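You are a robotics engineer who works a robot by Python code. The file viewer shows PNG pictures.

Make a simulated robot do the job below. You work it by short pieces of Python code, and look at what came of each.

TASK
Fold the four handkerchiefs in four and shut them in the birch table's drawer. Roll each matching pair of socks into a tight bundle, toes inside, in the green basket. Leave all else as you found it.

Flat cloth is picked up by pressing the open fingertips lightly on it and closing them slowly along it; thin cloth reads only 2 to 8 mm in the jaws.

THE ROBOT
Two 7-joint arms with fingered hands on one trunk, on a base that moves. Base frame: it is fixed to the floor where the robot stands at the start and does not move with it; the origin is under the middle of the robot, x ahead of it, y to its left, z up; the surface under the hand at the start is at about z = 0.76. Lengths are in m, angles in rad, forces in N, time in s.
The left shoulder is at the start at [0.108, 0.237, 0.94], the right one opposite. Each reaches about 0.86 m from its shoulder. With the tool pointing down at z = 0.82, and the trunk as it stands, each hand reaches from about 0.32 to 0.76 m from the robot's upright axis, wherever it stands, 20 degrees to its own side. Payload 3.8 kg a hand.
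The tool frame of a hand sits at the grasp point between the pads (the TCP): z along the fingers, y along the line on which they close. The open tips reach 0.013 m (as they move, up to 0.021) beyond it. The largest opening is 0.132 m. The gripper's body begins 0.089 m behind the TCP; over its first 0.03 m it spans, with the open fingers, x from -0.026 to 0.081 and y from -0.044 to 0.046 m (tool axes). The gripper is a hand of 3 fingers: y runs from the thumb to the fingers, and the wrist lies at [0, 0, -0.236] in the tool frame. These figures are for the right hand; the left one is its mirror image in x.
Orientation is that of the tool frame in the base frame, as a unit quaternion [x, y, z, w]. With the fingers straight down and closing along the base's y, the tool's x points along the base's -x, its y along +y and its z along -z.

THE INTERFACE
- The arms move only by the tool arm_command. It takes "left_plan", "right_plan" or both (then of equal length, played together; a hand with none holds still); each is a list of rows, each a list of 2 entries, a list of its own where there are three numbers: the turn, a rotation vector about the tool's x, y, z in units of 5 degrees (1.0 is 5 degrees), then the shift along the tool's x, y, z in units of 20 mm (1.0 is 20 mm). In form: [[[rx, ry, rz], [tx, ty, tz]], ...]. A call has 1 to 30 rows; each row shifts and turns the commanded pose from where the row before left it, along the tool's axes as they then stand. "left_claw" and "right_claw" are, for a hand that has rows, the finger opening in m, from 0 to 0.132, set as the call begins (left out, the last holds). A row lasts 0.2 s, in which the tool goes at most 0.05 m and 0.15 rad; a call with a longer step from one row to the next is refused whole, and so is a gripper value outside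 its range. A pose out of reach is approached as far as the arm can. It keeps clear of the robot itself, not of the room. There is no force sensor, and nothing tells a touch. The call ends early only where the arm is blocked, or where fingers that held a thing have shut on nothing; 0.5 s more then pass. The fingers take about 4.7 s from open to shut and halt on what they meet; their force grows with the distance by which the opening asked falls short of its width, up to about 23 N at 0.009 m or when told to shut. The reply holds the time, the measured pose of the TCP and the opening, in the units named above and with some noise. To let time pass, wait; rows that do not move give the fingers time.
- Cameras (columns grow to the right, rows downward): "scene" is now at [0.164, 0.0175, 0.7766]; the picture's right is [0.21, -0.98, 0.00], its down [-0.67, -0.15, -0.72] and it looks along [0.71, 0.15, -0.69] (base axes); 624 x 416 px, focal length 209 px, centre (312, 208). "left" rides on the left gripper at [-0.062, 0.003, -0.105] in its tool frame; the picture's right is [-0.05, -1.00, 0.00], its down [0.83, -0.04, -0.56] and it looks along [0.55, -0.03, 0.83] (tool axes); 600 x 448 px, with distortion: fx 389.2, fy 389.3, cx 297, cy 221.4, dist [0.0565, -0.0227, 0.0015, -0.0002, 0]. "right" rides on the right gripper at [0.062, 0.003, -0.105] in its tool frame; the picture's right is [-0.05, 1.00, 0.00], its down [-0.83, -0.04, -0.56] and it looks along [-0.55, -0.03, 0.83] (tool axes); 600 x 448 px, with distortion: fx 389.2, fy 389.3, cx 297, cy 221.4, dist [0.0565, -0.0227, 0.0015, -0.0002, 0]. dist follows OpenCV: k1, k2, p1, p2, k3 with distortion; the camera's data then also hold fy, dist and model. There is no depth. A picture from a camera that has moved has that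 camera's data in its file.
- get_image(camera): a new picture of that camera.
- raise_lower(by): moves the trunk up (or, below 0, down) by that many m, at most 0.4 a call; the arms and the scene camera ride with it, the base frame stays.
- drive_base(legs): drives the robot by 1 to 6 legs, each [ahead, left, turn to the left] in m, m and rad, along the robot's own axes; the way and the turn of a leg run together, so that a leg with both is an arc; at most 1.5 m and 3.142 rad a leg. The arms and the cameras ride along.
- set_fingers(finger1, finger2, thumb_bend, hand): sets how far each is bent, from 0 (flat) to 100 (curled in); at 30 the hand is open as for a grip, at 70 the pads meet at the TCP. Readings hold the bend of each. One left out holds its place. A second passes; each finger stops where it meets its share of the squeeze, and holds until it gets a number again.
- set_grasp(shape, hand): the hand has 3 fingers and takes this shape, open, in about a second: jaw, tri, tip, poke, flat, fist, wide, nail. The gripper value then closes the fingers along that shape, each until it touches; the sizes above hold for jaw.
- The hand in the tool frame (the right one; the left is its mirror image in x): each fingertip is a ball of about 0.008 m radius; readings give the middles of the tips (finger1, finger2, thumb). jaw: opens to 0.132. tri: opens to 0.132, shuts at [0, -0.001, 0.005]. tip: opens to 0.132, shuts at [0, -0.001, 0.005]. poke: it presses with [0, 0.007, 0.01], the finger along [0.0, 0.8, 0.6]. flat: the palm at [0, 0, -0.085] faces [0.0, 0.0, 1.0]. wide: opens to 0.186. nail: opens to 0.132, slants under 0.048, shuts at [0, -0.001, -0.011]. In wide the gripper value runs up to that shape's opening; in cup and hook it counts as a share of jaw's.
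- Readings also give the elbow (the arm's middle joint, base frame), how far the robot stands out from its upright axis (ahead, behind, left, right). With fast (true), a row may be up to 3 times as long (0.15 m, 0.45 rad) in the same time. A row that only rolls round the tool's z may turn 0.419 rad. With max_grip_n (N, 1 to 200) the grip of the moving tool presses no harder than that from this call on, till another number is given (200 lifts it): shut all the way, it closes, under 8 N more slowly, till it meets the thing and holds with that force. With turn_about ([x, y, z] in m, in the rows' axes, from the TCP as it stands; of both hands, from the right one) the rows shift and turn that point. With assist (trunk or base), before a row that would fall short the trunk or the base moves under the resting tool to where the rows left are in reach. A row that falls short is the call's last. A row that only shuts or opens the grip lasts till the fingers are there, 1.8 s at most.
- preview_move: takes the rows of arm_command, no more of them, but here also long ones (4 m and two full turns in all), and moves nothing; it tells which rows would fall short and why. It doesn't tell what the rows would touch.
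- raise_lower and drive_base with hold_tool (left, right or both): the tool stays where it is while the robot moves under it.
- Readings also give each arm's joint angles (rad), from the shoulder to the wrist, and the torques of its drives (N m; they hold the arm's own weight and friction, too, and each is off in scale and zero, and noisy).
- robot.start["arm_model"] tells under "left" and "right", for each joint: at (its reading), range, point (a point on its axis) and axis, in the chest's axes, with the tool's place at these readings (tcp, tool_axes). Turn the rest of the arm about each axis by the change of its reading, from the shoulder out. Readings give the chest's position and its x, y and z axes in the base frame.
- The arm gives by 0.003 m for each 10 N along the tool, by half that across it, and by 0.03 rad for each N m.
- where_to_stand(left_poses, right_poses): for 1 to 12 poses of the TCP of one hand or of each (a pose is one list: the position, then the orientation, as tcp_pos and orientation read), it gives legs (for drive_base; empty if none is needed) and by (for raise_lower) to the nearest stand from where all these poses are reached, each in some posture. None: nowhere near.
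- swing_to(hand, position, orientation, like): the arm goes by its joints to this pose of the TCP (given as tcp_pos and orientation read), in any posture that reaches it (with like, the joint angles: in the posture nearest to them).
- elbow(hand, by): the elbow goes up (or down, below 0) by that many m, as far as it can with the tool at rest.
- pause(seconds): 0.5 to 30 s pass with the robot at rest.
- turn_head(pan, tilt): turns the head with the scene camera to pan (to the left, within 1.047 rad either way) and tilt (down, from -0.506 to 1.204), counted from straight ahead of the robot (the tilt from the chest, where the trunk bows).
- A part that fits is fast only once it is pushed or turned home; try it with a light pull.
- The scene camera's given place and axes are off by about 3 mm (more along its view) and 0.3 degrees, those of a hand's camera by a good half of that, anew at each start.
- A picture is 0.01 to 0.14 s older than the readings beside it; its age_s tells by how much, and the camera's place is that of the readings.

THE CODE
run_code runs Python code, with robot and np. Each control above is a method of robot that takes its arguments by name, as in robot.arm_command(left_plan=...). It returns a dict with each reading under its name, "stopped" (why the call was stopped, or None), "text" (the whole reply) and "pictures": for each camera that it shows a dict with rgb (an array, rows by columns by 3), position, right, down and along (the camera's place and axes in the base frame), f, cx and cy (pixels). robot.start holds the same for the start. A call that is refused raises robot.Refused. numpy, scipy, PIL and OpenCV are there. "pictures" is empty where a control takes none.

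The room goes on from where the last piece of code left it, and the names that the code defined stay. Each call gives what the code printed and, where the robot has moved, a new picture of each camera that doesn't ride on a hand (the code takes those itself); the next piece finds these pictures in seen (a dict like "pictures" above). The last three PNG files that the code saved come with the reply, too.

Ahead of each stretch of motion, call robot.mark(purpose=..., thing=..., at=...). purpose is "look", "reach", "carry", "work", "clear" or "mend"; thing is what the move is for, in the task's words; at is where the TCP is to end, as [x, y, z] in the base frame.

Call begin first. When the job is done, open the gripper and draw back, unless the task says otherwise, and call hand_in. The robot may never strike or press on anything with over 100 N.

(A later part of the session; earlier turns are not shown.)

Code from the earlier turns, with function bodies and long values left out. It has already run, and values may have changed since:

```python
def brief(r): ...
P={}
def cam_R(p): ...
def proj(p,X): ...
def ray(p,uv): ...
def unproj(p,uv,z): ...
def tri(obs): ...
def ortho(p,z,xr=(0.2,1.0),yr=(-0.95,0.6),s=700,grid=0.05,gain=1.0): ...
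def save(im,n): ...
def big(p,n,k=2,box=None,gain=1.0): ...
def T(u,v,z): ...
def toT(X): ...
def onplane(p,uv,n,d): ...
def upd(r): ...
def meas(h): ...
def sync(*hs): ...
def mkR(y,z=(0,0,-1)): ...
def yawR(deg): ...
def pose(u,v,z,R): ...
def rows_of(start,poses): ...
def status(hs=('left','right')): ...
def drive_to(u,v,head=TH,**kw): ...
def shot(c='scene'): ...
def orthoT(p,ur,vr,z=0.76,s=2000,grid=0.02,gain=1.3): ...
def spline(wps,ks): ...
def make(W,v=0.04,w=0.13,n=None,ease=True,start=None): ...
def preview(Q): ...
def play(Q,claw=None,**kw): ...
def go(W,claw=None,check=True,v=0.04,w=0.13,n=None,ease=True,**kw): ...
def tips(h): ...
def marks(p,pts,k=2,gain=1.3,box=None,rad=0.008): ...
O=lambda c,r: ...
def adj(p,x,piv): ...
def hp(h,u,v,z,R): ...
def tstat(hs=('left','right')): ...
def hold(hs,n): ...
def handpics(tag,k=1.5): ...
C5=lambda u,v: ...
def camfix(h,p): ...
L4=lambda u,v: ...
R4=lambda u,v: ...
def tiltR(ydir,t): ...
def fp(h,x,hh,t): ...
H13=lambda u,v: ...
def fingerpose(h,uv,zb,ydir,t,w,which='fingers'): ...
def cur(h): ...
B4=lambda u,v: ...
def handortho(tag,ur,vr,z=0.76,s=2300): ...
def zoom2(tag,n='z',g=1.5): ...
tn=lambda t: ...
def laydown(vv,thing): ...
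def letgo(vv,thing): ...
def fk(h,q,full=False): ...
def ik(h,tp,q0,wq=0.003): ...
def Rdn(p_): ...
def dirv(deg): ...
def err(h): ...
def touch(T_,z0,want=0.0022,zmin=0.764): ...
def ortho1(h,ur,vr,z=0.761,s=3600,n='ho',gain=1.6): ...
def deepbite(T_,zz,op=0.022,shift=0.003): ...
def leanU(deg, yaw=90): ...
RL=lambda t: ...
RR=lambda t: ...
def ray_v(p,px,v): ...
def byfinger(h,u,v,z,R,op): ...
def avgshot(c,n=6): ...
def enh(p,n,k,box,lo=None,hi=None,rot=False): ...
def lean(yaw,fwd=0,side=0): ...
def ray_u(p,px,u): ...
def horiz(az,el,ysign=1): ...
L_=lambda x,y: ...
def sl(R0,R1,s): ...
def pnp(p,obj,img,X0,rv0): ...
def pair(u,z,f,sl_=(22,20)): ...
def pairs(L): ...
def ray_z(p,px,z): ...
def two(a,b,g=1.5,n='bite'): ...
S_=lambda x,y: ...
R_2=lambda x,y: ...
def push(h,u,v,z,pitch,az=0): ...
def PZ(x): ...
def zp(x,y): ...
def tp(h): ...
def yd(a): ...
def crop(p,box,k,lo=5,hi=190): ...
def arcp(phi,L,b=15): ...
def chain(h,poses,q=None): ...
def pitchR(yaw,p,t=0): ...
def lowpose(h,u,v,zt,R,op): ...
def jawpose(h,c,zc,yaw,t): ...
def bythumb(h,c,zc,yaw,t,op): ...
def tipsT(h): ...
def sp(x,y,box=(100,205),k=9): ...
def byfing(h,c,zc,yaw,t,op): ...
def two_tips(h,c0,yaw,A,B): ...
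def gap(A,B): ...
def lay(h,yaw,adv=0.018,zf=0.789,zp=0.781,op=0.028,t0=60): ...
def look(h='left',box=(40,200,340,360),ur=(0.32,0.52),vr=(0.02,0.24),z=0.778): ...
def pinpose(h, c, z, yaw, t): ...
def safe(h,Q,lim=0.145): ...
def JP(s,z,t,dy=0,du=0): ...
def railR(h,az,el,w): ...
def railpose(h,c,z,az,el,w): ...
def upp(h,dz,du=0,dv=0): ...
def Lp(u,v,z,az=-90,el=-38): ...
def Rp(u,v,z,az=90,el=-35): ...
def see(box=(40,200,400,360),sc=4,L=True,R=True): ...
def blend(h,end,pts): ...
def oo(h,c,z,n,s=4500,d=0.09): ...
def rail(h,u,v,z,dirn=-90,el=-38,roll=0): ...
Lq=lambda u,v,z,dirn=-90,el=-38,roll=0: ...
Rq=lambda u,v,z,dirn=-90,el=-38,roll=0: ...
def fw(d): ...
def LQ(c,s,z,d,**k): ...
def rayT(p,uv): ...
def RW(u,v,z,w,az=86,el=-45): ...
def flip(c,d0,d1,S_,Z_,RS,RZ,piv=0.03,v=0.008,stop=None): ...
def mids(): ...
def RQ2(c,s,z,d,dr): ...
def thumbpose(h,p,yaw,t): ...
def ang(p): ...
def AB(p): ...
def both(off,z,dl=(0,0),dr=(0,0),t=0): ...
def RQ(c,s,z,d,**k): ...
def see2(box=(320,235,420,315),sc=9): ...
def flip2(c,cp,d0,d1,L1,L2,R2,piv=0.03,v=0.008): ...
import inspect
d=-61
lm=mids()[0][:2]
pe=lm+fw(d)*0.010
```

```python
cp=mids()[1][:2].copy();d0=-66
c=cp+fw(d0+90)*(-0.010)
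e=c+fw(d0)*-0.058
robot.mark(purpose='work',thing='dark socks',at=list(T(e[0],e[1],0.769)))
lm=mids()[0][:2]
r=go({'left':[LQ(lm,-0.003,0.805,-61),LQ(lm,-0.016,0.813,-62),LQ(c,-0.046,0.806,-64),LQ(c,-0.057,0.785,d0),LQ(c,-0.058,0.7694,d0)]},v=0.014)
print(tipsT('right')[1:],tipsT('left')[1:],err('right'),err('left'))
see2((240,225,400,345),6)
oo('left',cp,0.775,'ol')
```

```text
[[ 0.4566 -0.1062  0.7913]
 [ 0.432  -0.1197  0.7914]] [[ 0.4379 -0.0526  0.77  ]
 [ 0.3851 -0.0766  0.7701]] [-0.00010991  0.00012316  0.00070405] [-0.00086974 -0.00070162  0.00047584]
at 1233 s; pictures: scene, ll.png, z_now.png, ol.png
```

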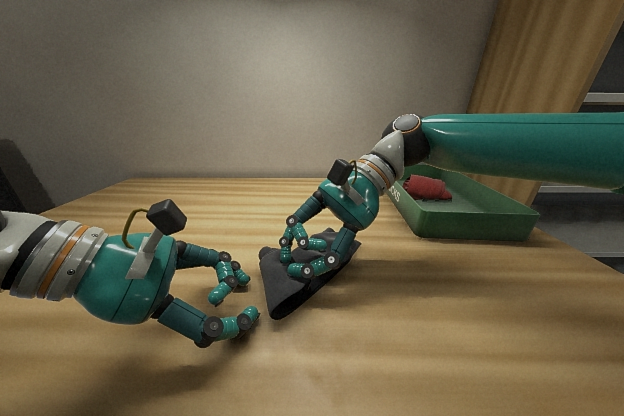

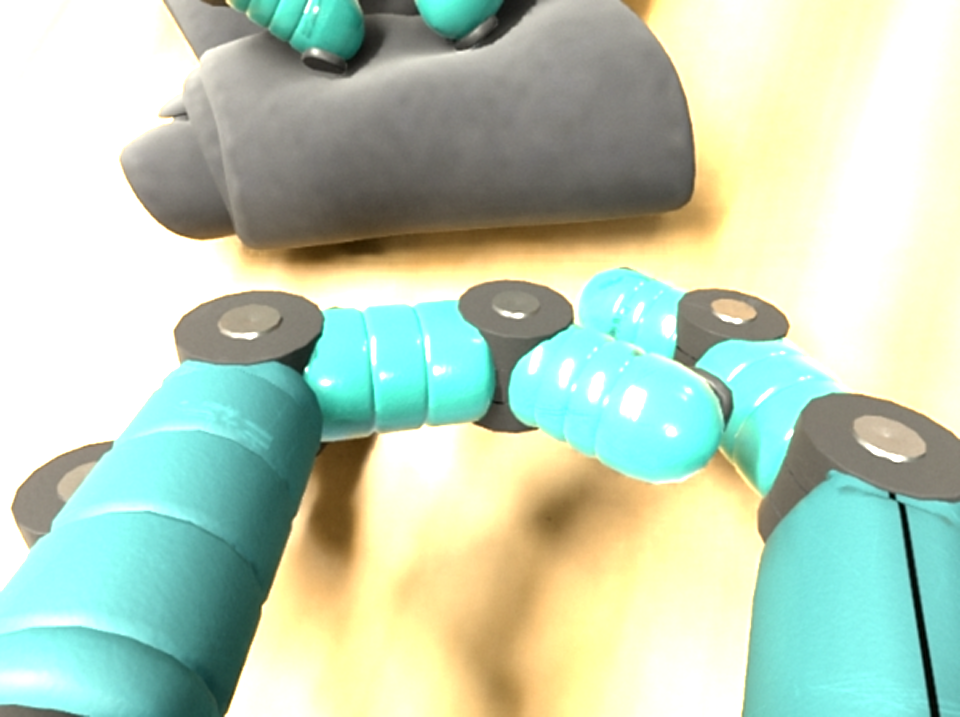

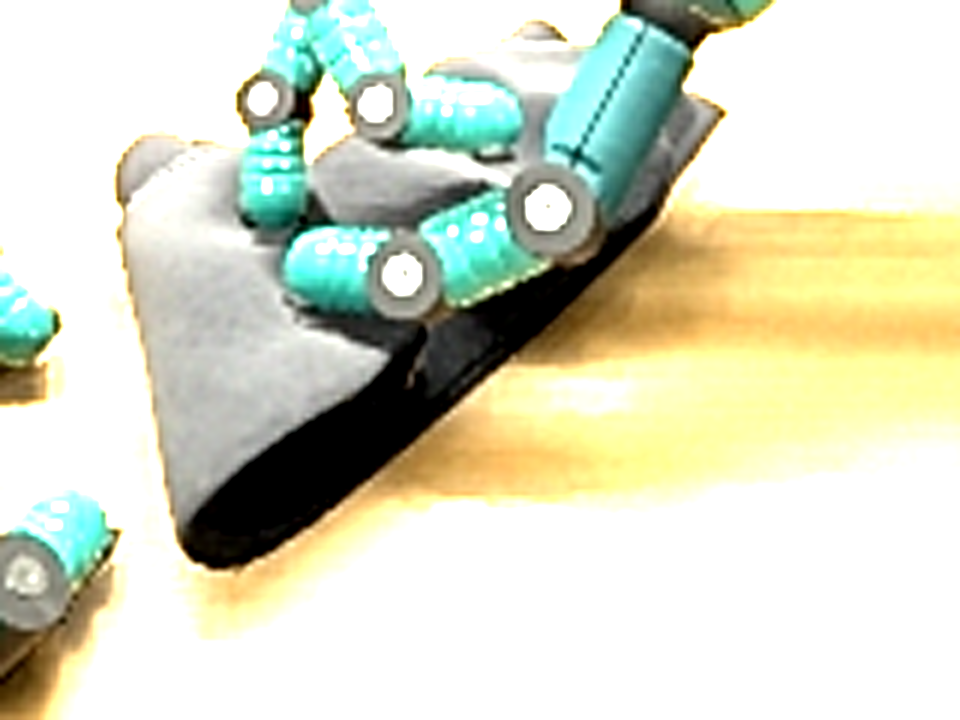

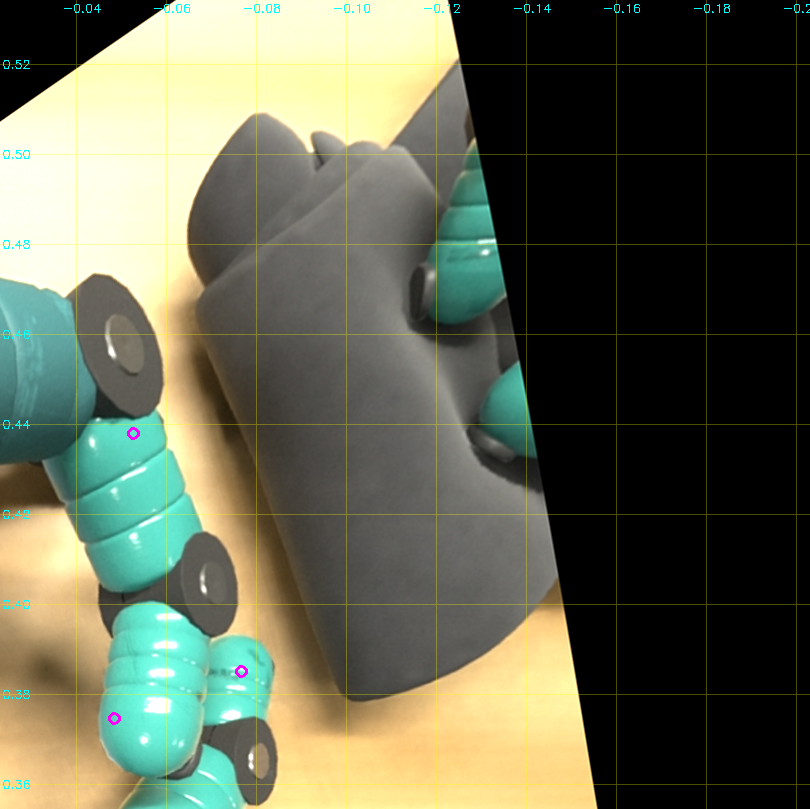

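```python
d0=-68;d1=-54
c=cp+fw(d0+90)*(-0.009)
e=c+fw(d1)*0.02
robot.mark(purpose='work',thing='dark socks',at=list(T(e[0],e[1],0.797)))
r=flip2(c,cp,d0,d1,[(-0.037,0.7694),(-0.031,0.777),(-0.025,0.789),(-0.018,0.800)],[(-0.011,0.805),(0,0.8075),(0.012,0.8045),(0.019,0.797)],[(0.006,0.795),(0.022,0.7955),(0.042,0.797),(0.060,0.814)])
see2((250,215,410,335),6)
```

```text
[[ 0.4909 -0.1542  0.8137]
 [ 0.468  -0.1696  0.8137]] [[ 0.4729 -0.1203  0.7979]
 [ 0.4268 -0.1551  0.7977]] [ 1.48787198e-05 -1.00720363e-04  4.04993354e-06] [-0.00112966 -0.00028912  0.00037584]
at 1239 s; pictures: scene, rr.png, ll.png, z_now.png
```

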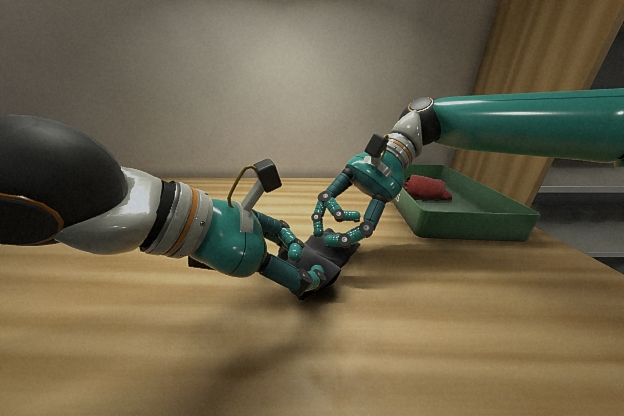

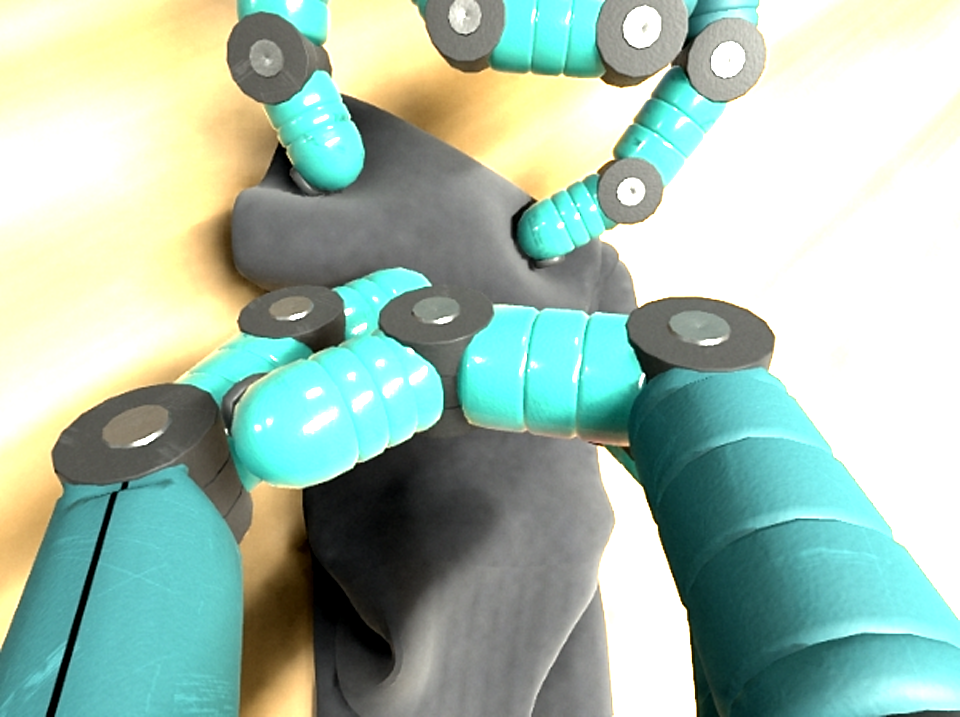

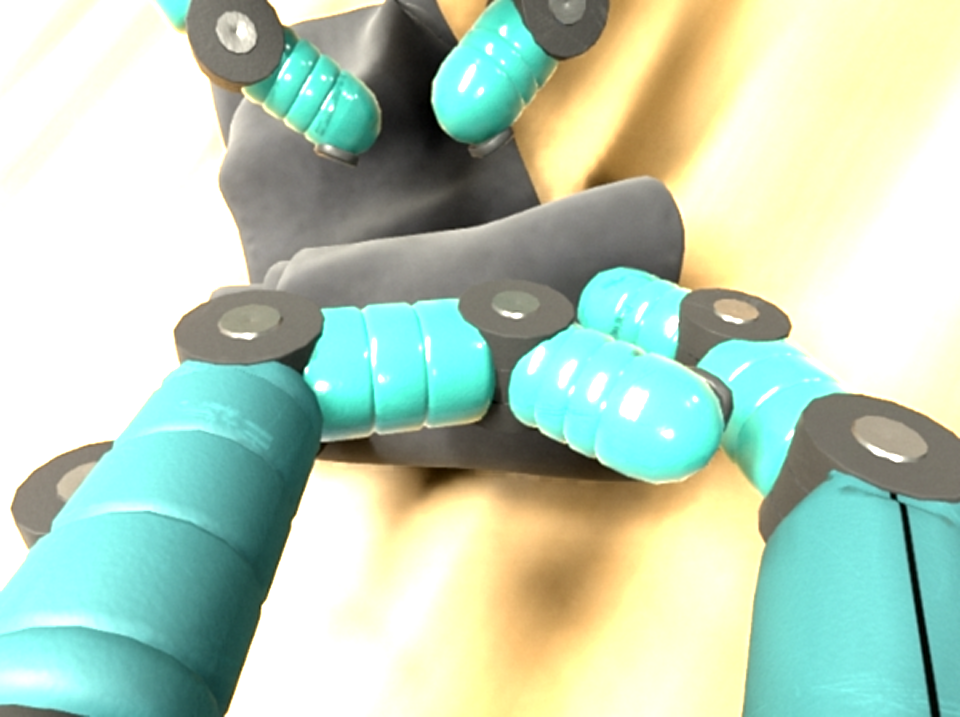

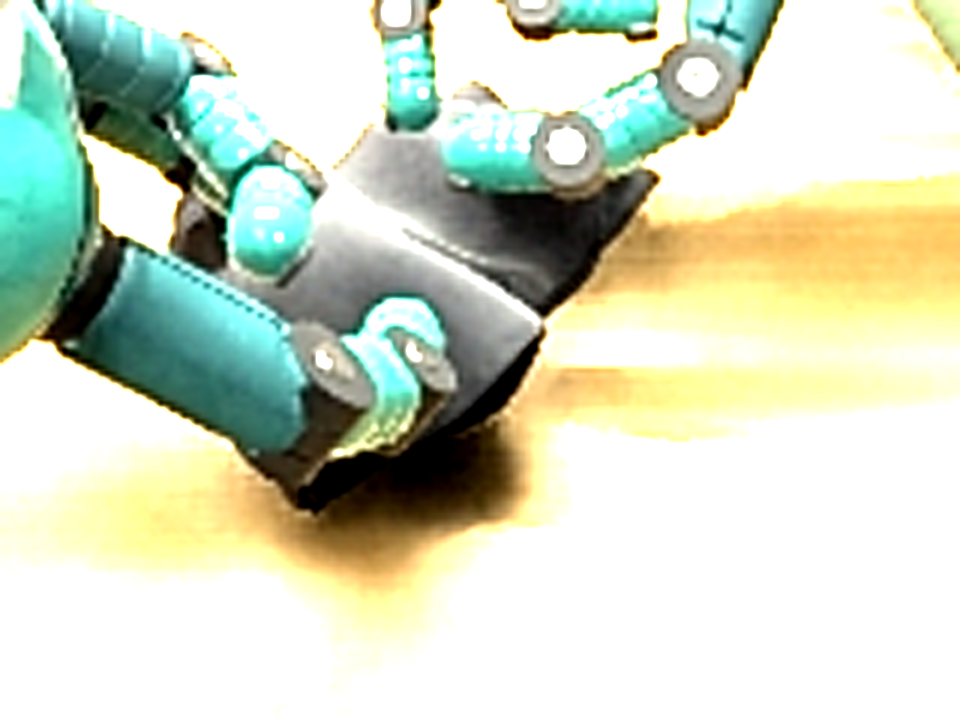

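```python
oo('left',(0.48,-0.16),0.79,'ol',s=4000,d=0.10)
oo('right',(0.48,-0.16),0.772,'or',s=4000,d=0.10)
P['b']=avgshot('scene',6);im=orthoT(P['b'],(0.38,0.60),(-0.28,-0.06),s=3600,z=0.765,gain=2.5);save(im,'os')
```

```text
at 1239 s; pictures: ol.png, or.png, os.png
```

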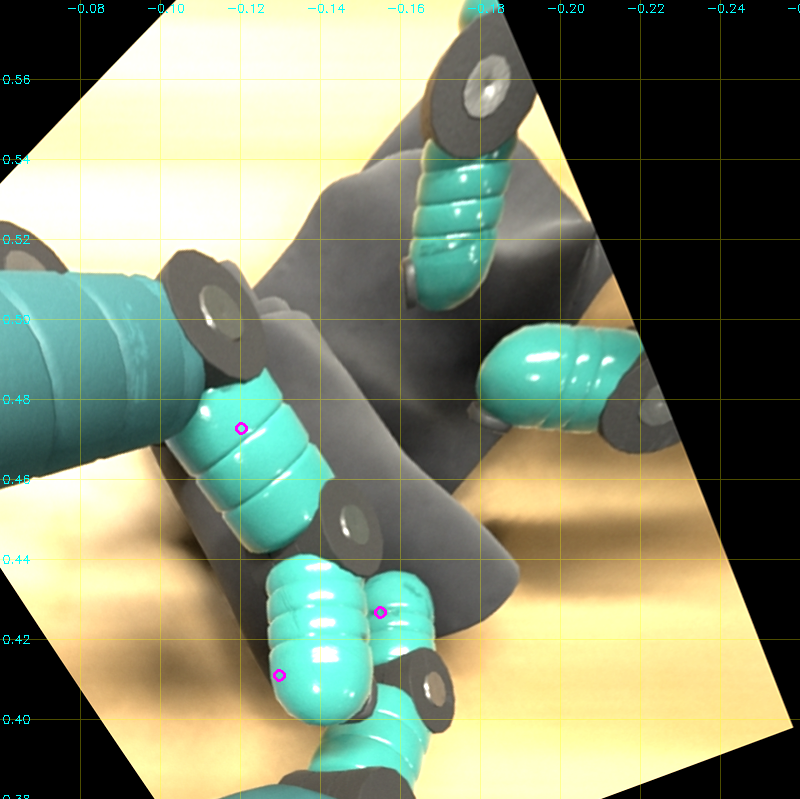

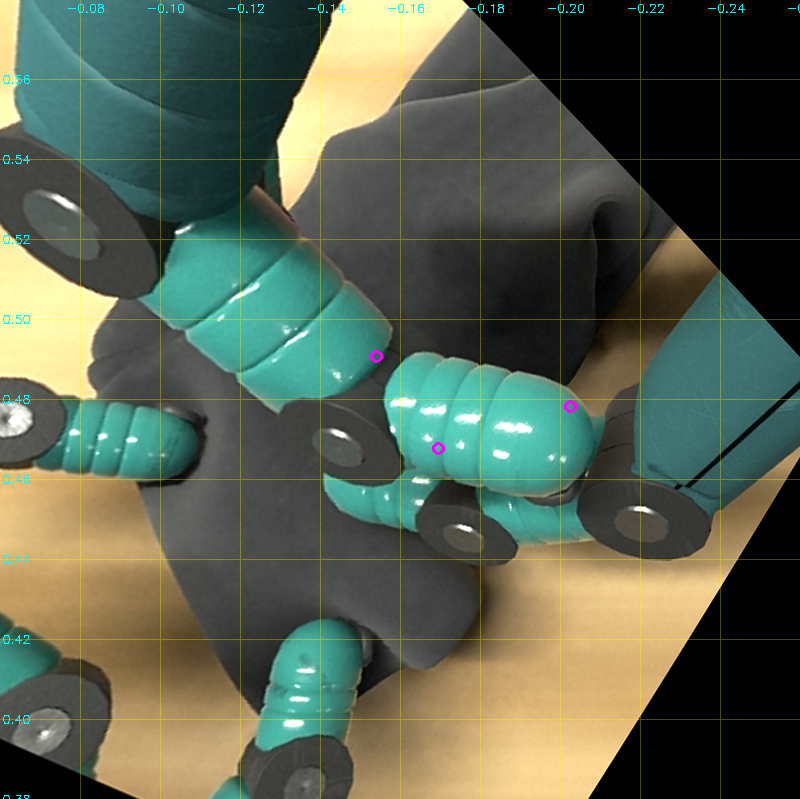

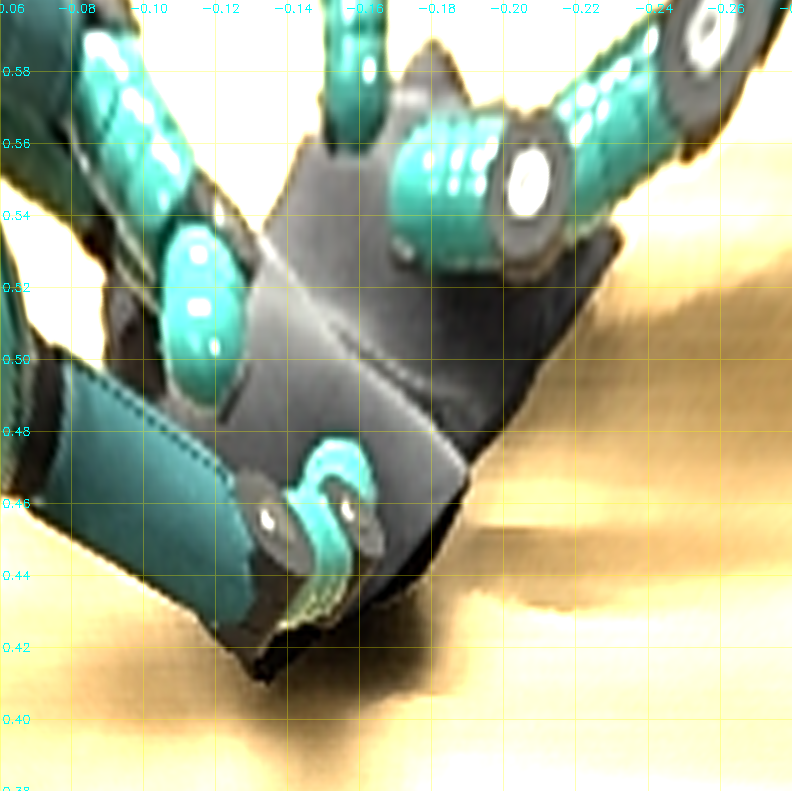

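```python
d=-54;lm=mids()[0][:2].copy()
lmp=lm+fw(d+90)*0.002
pe=lmp+fw(d)*0.012
robot.mark(purpose='work',thing='dark socks',at=list(T(pe[0],pe[1],0.793)))
r=go({'right':[RQ(lmp,0.029,0.818,d),RQ(lmp,0.018,0.815,d),RQ(lmp,0.013,0.805,d),RQ(lmp,0.012,0.793,d)]},v=0.012)
print(tipsT('right')[1:],tipsT('left')[1:],err('right'),err('left'))
P['a']=avgshot('left',3);enh(P['a'],'l0',1.6,(0,0,600,448),lo=8,hi=110)
```

```text
[[ 0.4699 -0.1383  0.7917]
 [ 0.4465 -0.154   0.7921]] [[ 0.4729 -0.1202  0.7979]
 [ 0.4269 -0.155   0.7977]] [-0.0004566   0.00032917 -0.00059595] [-0.00104743 -0.00017406  0.00037584]
at 1241 s; pictures: scene, l0.png
```

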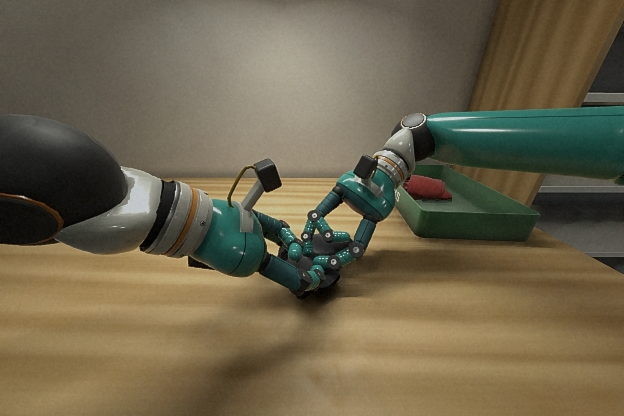

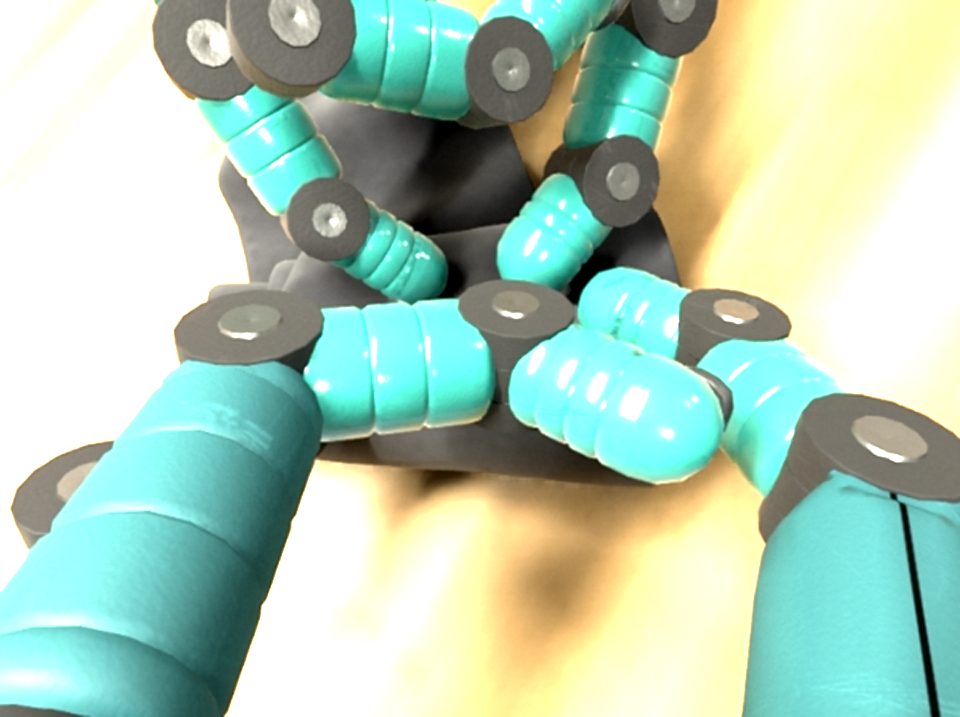

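```python
cp=mids()[1][:2].copy();d0=-59
c=cp+fw(d0+90)*(-0.004)
e=c+fw(d0)*-0.060
robot.mark(purpose='work',thing='dark socks',at=list(T(e[0],e[1],0.769)))
lm=mids()[0][:2]
r=go({'left':[LQ(lm,-0.003,0.808,-54),LQ(lm,-0.016,0.816,-55),LQ(c,-0.048,0.809,-57),LQ(c,-0.059,0.787,d0),LQ(c,-0.060,0.7694,d0)]},v=0.014)
print(tipsT('right')[1:],tipsT('left')[1:],err('right'),err('left'))
see2((260,215,400,320),7)
oo('left',cp,0.775,'ol')
```

```text
[[ 0.4697 -0.1379  0.7931]
 [ 0.4465 -0.1544  0.7926]] [[ 0.4482 -0.0814  0.7707]
 [ 0.3995 -0.1123  0.7704]] [-4.89565614e-04 -8.18164453e-05 -9.59500665e-05] [-0.00046089 -0.0006571   0.00077584]
at 1243 s; pictures: scene, ll.png, z_now.png, ol.png
```

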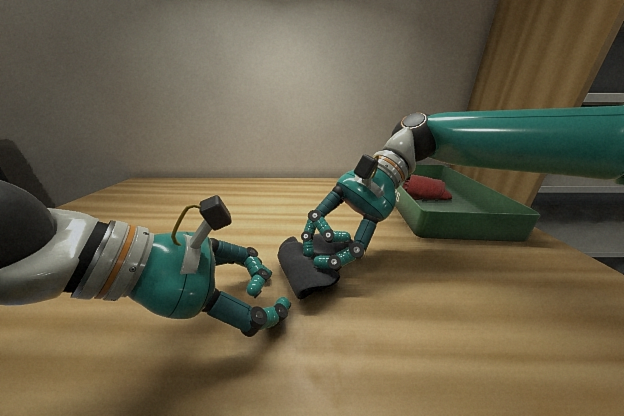

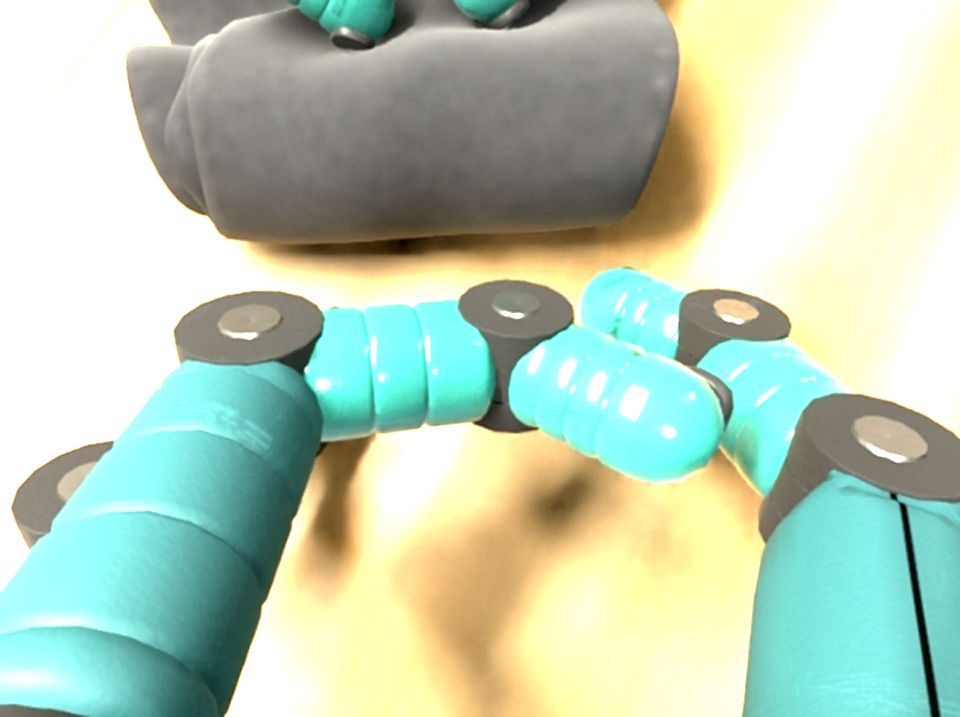

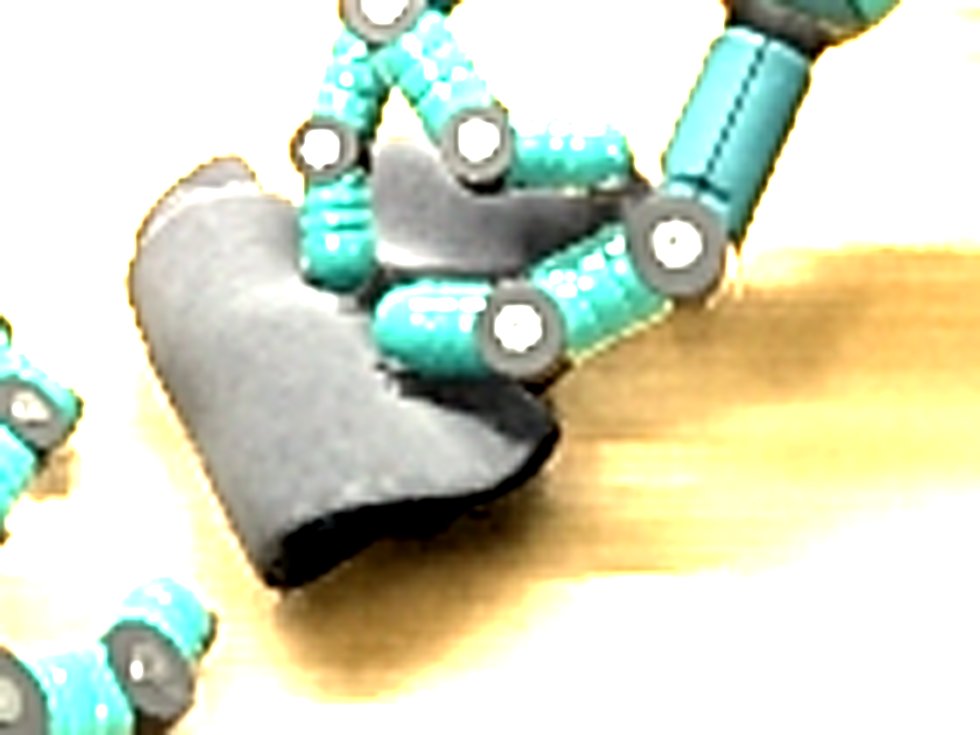

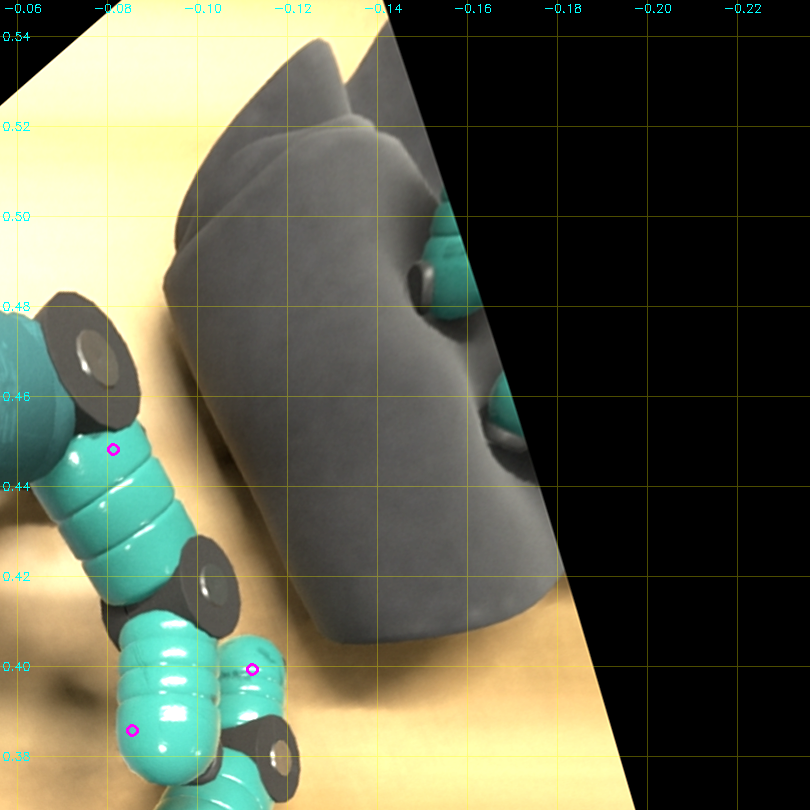

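```python
d0=-64;d1=-51
c=cp+fw(d0+90)*(0.003)
e=c+fw(d1)*0.022
robot.mark(purpose='work',thing='dark socks',at=list(T(e[0],e[1],0.799)))
r=flip2(c,cp,d0,d1,[(-0.039,0.7694),(-0.033,0.778),(-0.026,0.791),(-0.019,0.802)],[(-0.011,0.8075),(0.001,0.810),(0.014,0.807),(0.021,0.799)],[(0.006,0.797),(0.023,0.798),(0.044,0.800),(0.063,0.818)])
see2((260,205,400,310),7)
```

```text
[[ 0.5095 -0.1866  0.818 ]
 [ 0.4858 -0.2028  0.8175]] [[ 0.4995 -0.1476  0.7998]
 [ 0.4544 -0.1848  0.7985]] [-4.19283419e-04  3.06010593e-04  4.04993354e-06] [-6.12651691e-04 -1.92560609e-05  1.75835854e-04]
at 1249 s; pictures: scene, rr.png, ll.png, z_now.png
```

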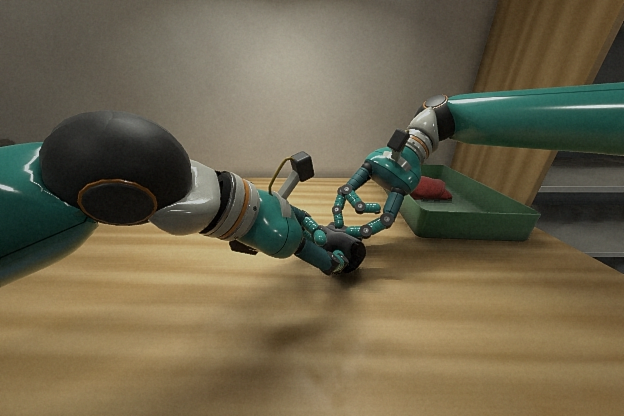

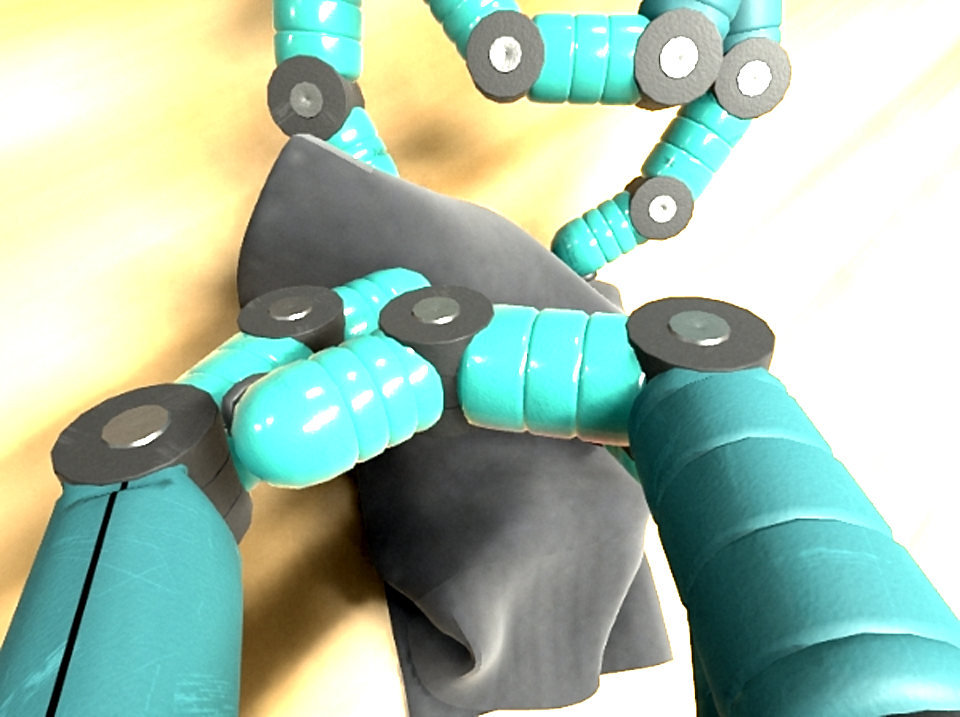

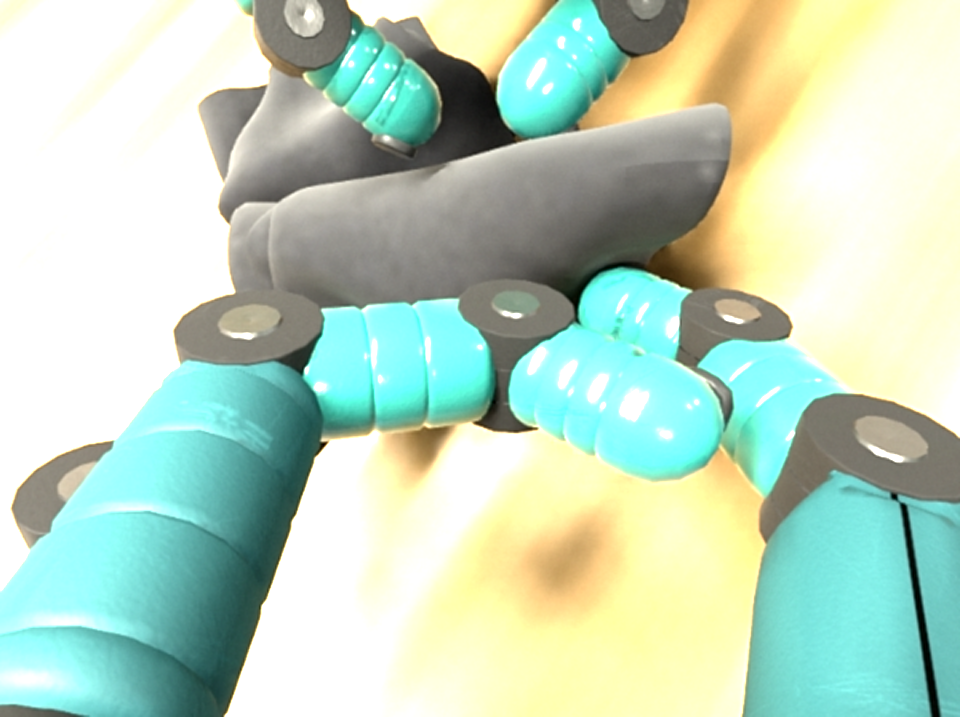

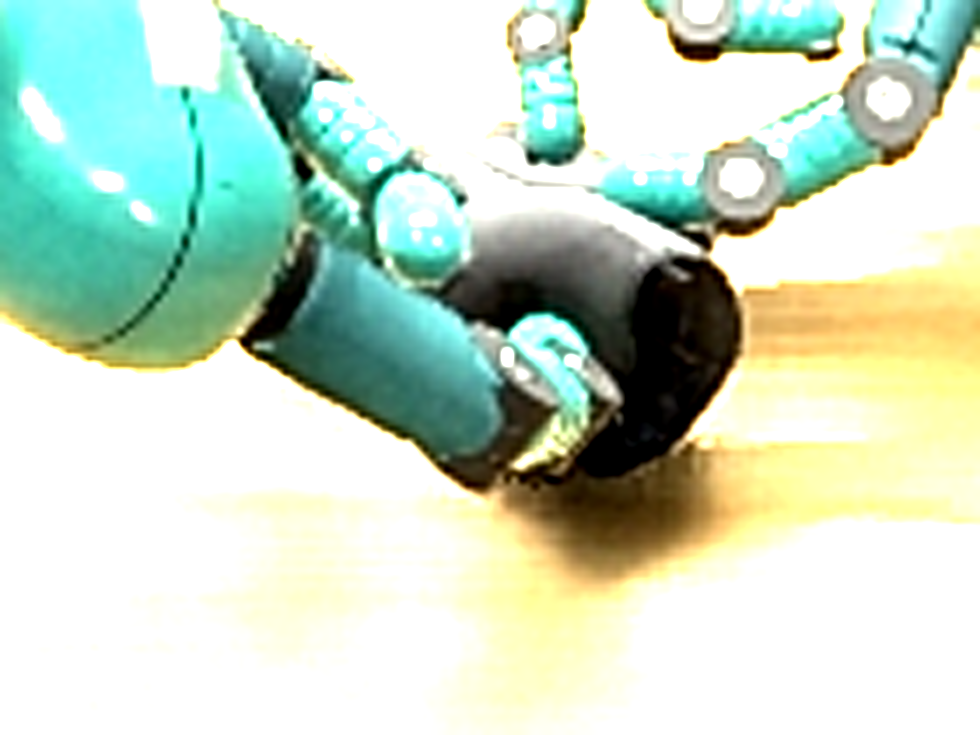

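```python
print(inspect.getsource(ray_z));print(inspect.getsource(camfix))
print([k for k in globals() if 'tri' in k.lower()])
oo('left',(0.50,-0.18),0.805,'ol',s=4000,d=0.10)
oo('right',(0.50,-0.18),0.805,'or',s=4000,d=0.10)
oo('right',(0.52,-0.19),0.765,'or2',s=4000,d=0.10)
```

```text
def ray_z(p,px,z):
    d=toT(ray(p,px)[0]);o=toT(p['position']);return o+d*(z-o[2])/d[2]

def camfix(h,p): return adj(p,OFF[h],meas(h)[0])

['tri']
at 1249 s; pictures: ol.png, or.png, or2.png
```

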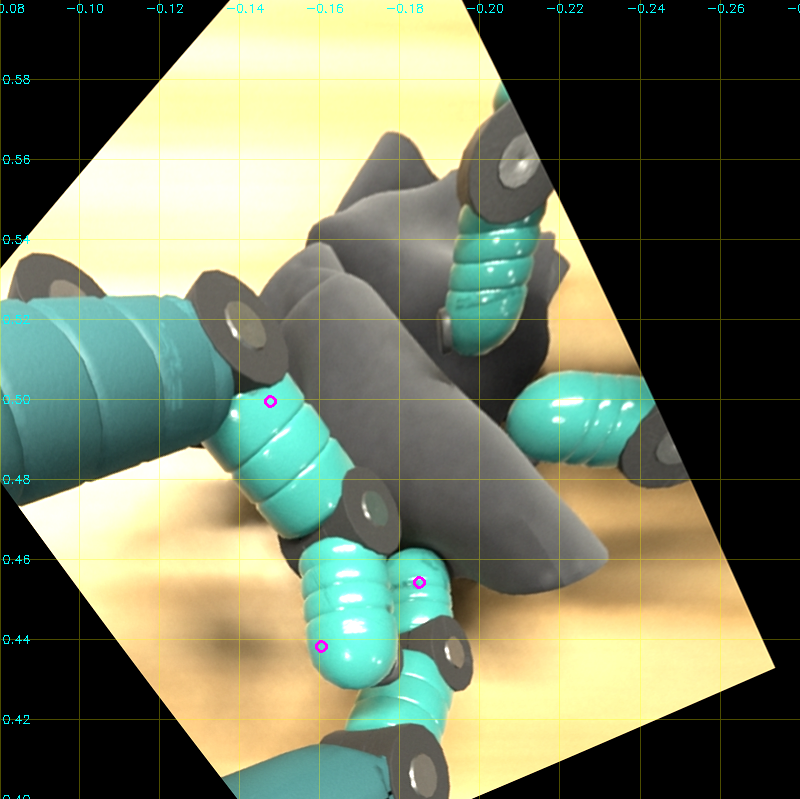

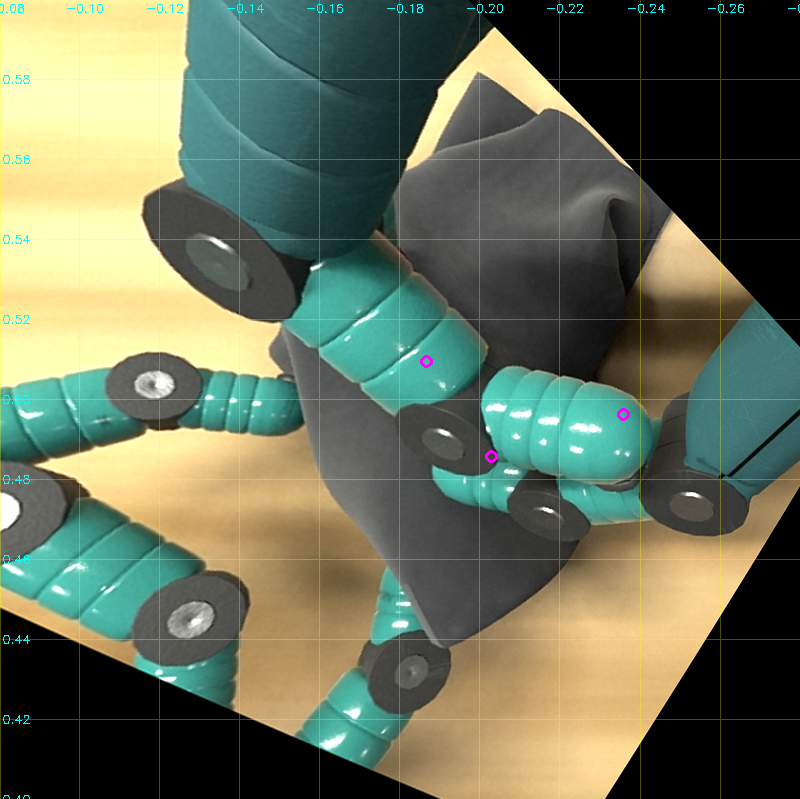

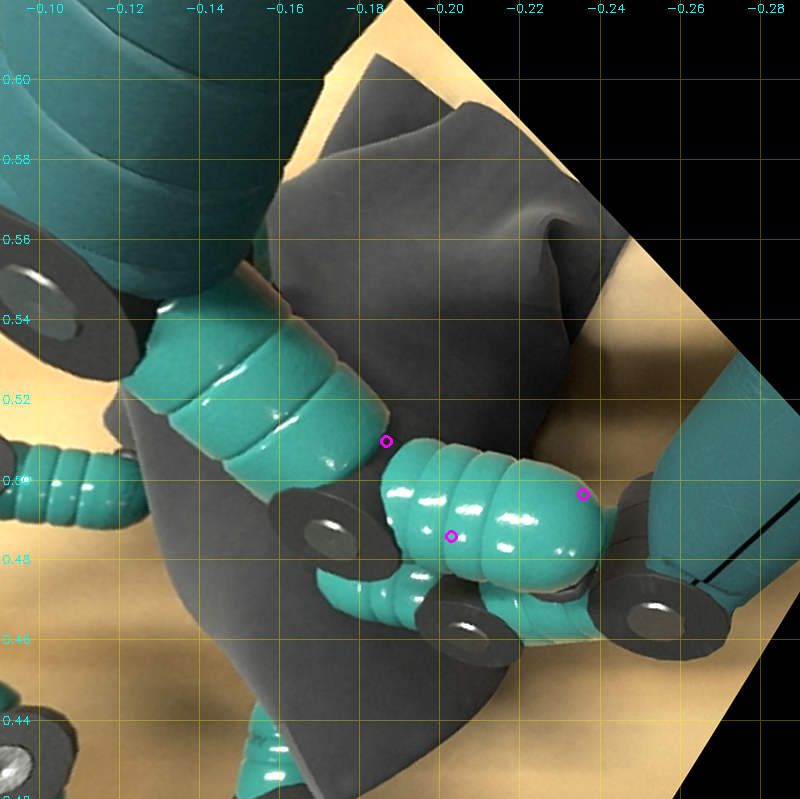

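```python
pl=camfix('left',P['a']);pr=camfix('right',P['a2'])
def tri2(a,pa,b,pb):
    o1=toT(a['position']);d1=toT(ray(a,pa)[0]);o2=toT(b['position']);d2=toT(ray(b,pb)[0])
    t=np.linalg.lstsq(np.c_[d1,-d2],o2-o1,rcond=None)[0];return (o1+d1*t[0]+o2+d2*t[1])/2,np.linalg.norm(o1+d1*t[0]-o2-d2*t[1])
X,e=tri2(pl,(724/1.6,106/1.6),pr,(297/1.6,136/1.6));print(X,e)
lm=mids()[0][:2];print((X[:2]-lm)@fw(-51),(X[:2]-lm)@fw(39))
for px in [(440,168),(300,190)]:
    for z in (0.81,0.82):
        Y=ray_z(pl,(px[0]/1.6,px[1]/1.6),z);print('L',px,z,(Y[:2]-lm)@fw(-51),(Y[:2]-lm)@fw(39))
for px in [(480,207),(580,275)]:
    for z in (0.81,0.82):
        Y=ray_z(pr,(px[0]/1.6,px[1]/1.6),z);print('R',px,z,(Y[:2]-lm)@fw(-51),(Y[:2]-lm)@fw(39))
```

```text
[ 0.4541176  -0.20557829  0.83772715] 0.0010873085781367051
0.016233783180902416 -0.04252566377779851
L (440, 168) 0.81 0.03337750846012932 0.004428107839861983
L (440, 168) 0.82 0.026250276058292568 0.0026611937209587797
L (300, 190) 0.81 0.03328509285301956 0.03492417620628779
L (300, 190) 0.82 0.026166315675987015 0.030367136893750073
R (480, 207) 0.81 0.0006095500732459676 -0.0013832911494315013
R (480, 207) 0.82 0.006996466156253523 -0.003893871597729576
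R (580, 275) 0.81 0.010054960745170925 0.02626972406879948
R (580, 275) 0.82 0.015686847997489085 0.021548670781314304
at 1249 s; pictures: none, as the robot has not moved
```

```python
lm=mids()[0][:2].copy();rm=mids()[1][:2].copy()
Lp=[(0.005,0.807,-50),(0.016,0.813,-49),(0.030,0.815,-47),(0.043,0.811,-46),(0.052,0.802,-45)]
Rp=[(0.018,0.826,-58),(0.040,0.831,-60),(0.055,0.830,-62),(0.061,0.826,-62),(0.062,0.823,-62)]
e=lm+fw(-45)*0.052
robot.mark(purpose='work',thing='dark socks',at=list(T(e[0],e[1],0.802)))
W={'left':[Lq(*(lm+fw(-45)*s),z,d) for s,z,d in Lp],'right':[RQ2(rm,s,z,-45,dr) for s,z,dr in Rp]}
r=go(W,v=0.009)
print(tipsT('right')[1:],tipsT('left')[1:],err('right'),err('left'))
see2((280,195,420,300),7)
```

```text
[[ 0.5531 -0.2312  0.8234]
 [ 0.5279 -0.2449  0.8229]] [[ 0.533  -0.1819  0.8024]
 [ 0.4919 -0.2235  0.8011]] [-0.00121357  0.00039414  0.00040405] [-0.00099313 -0.00044673 -0.00022416]
at 1251 s; pictures: scene, rr.png, ll.png, z_now.png
```

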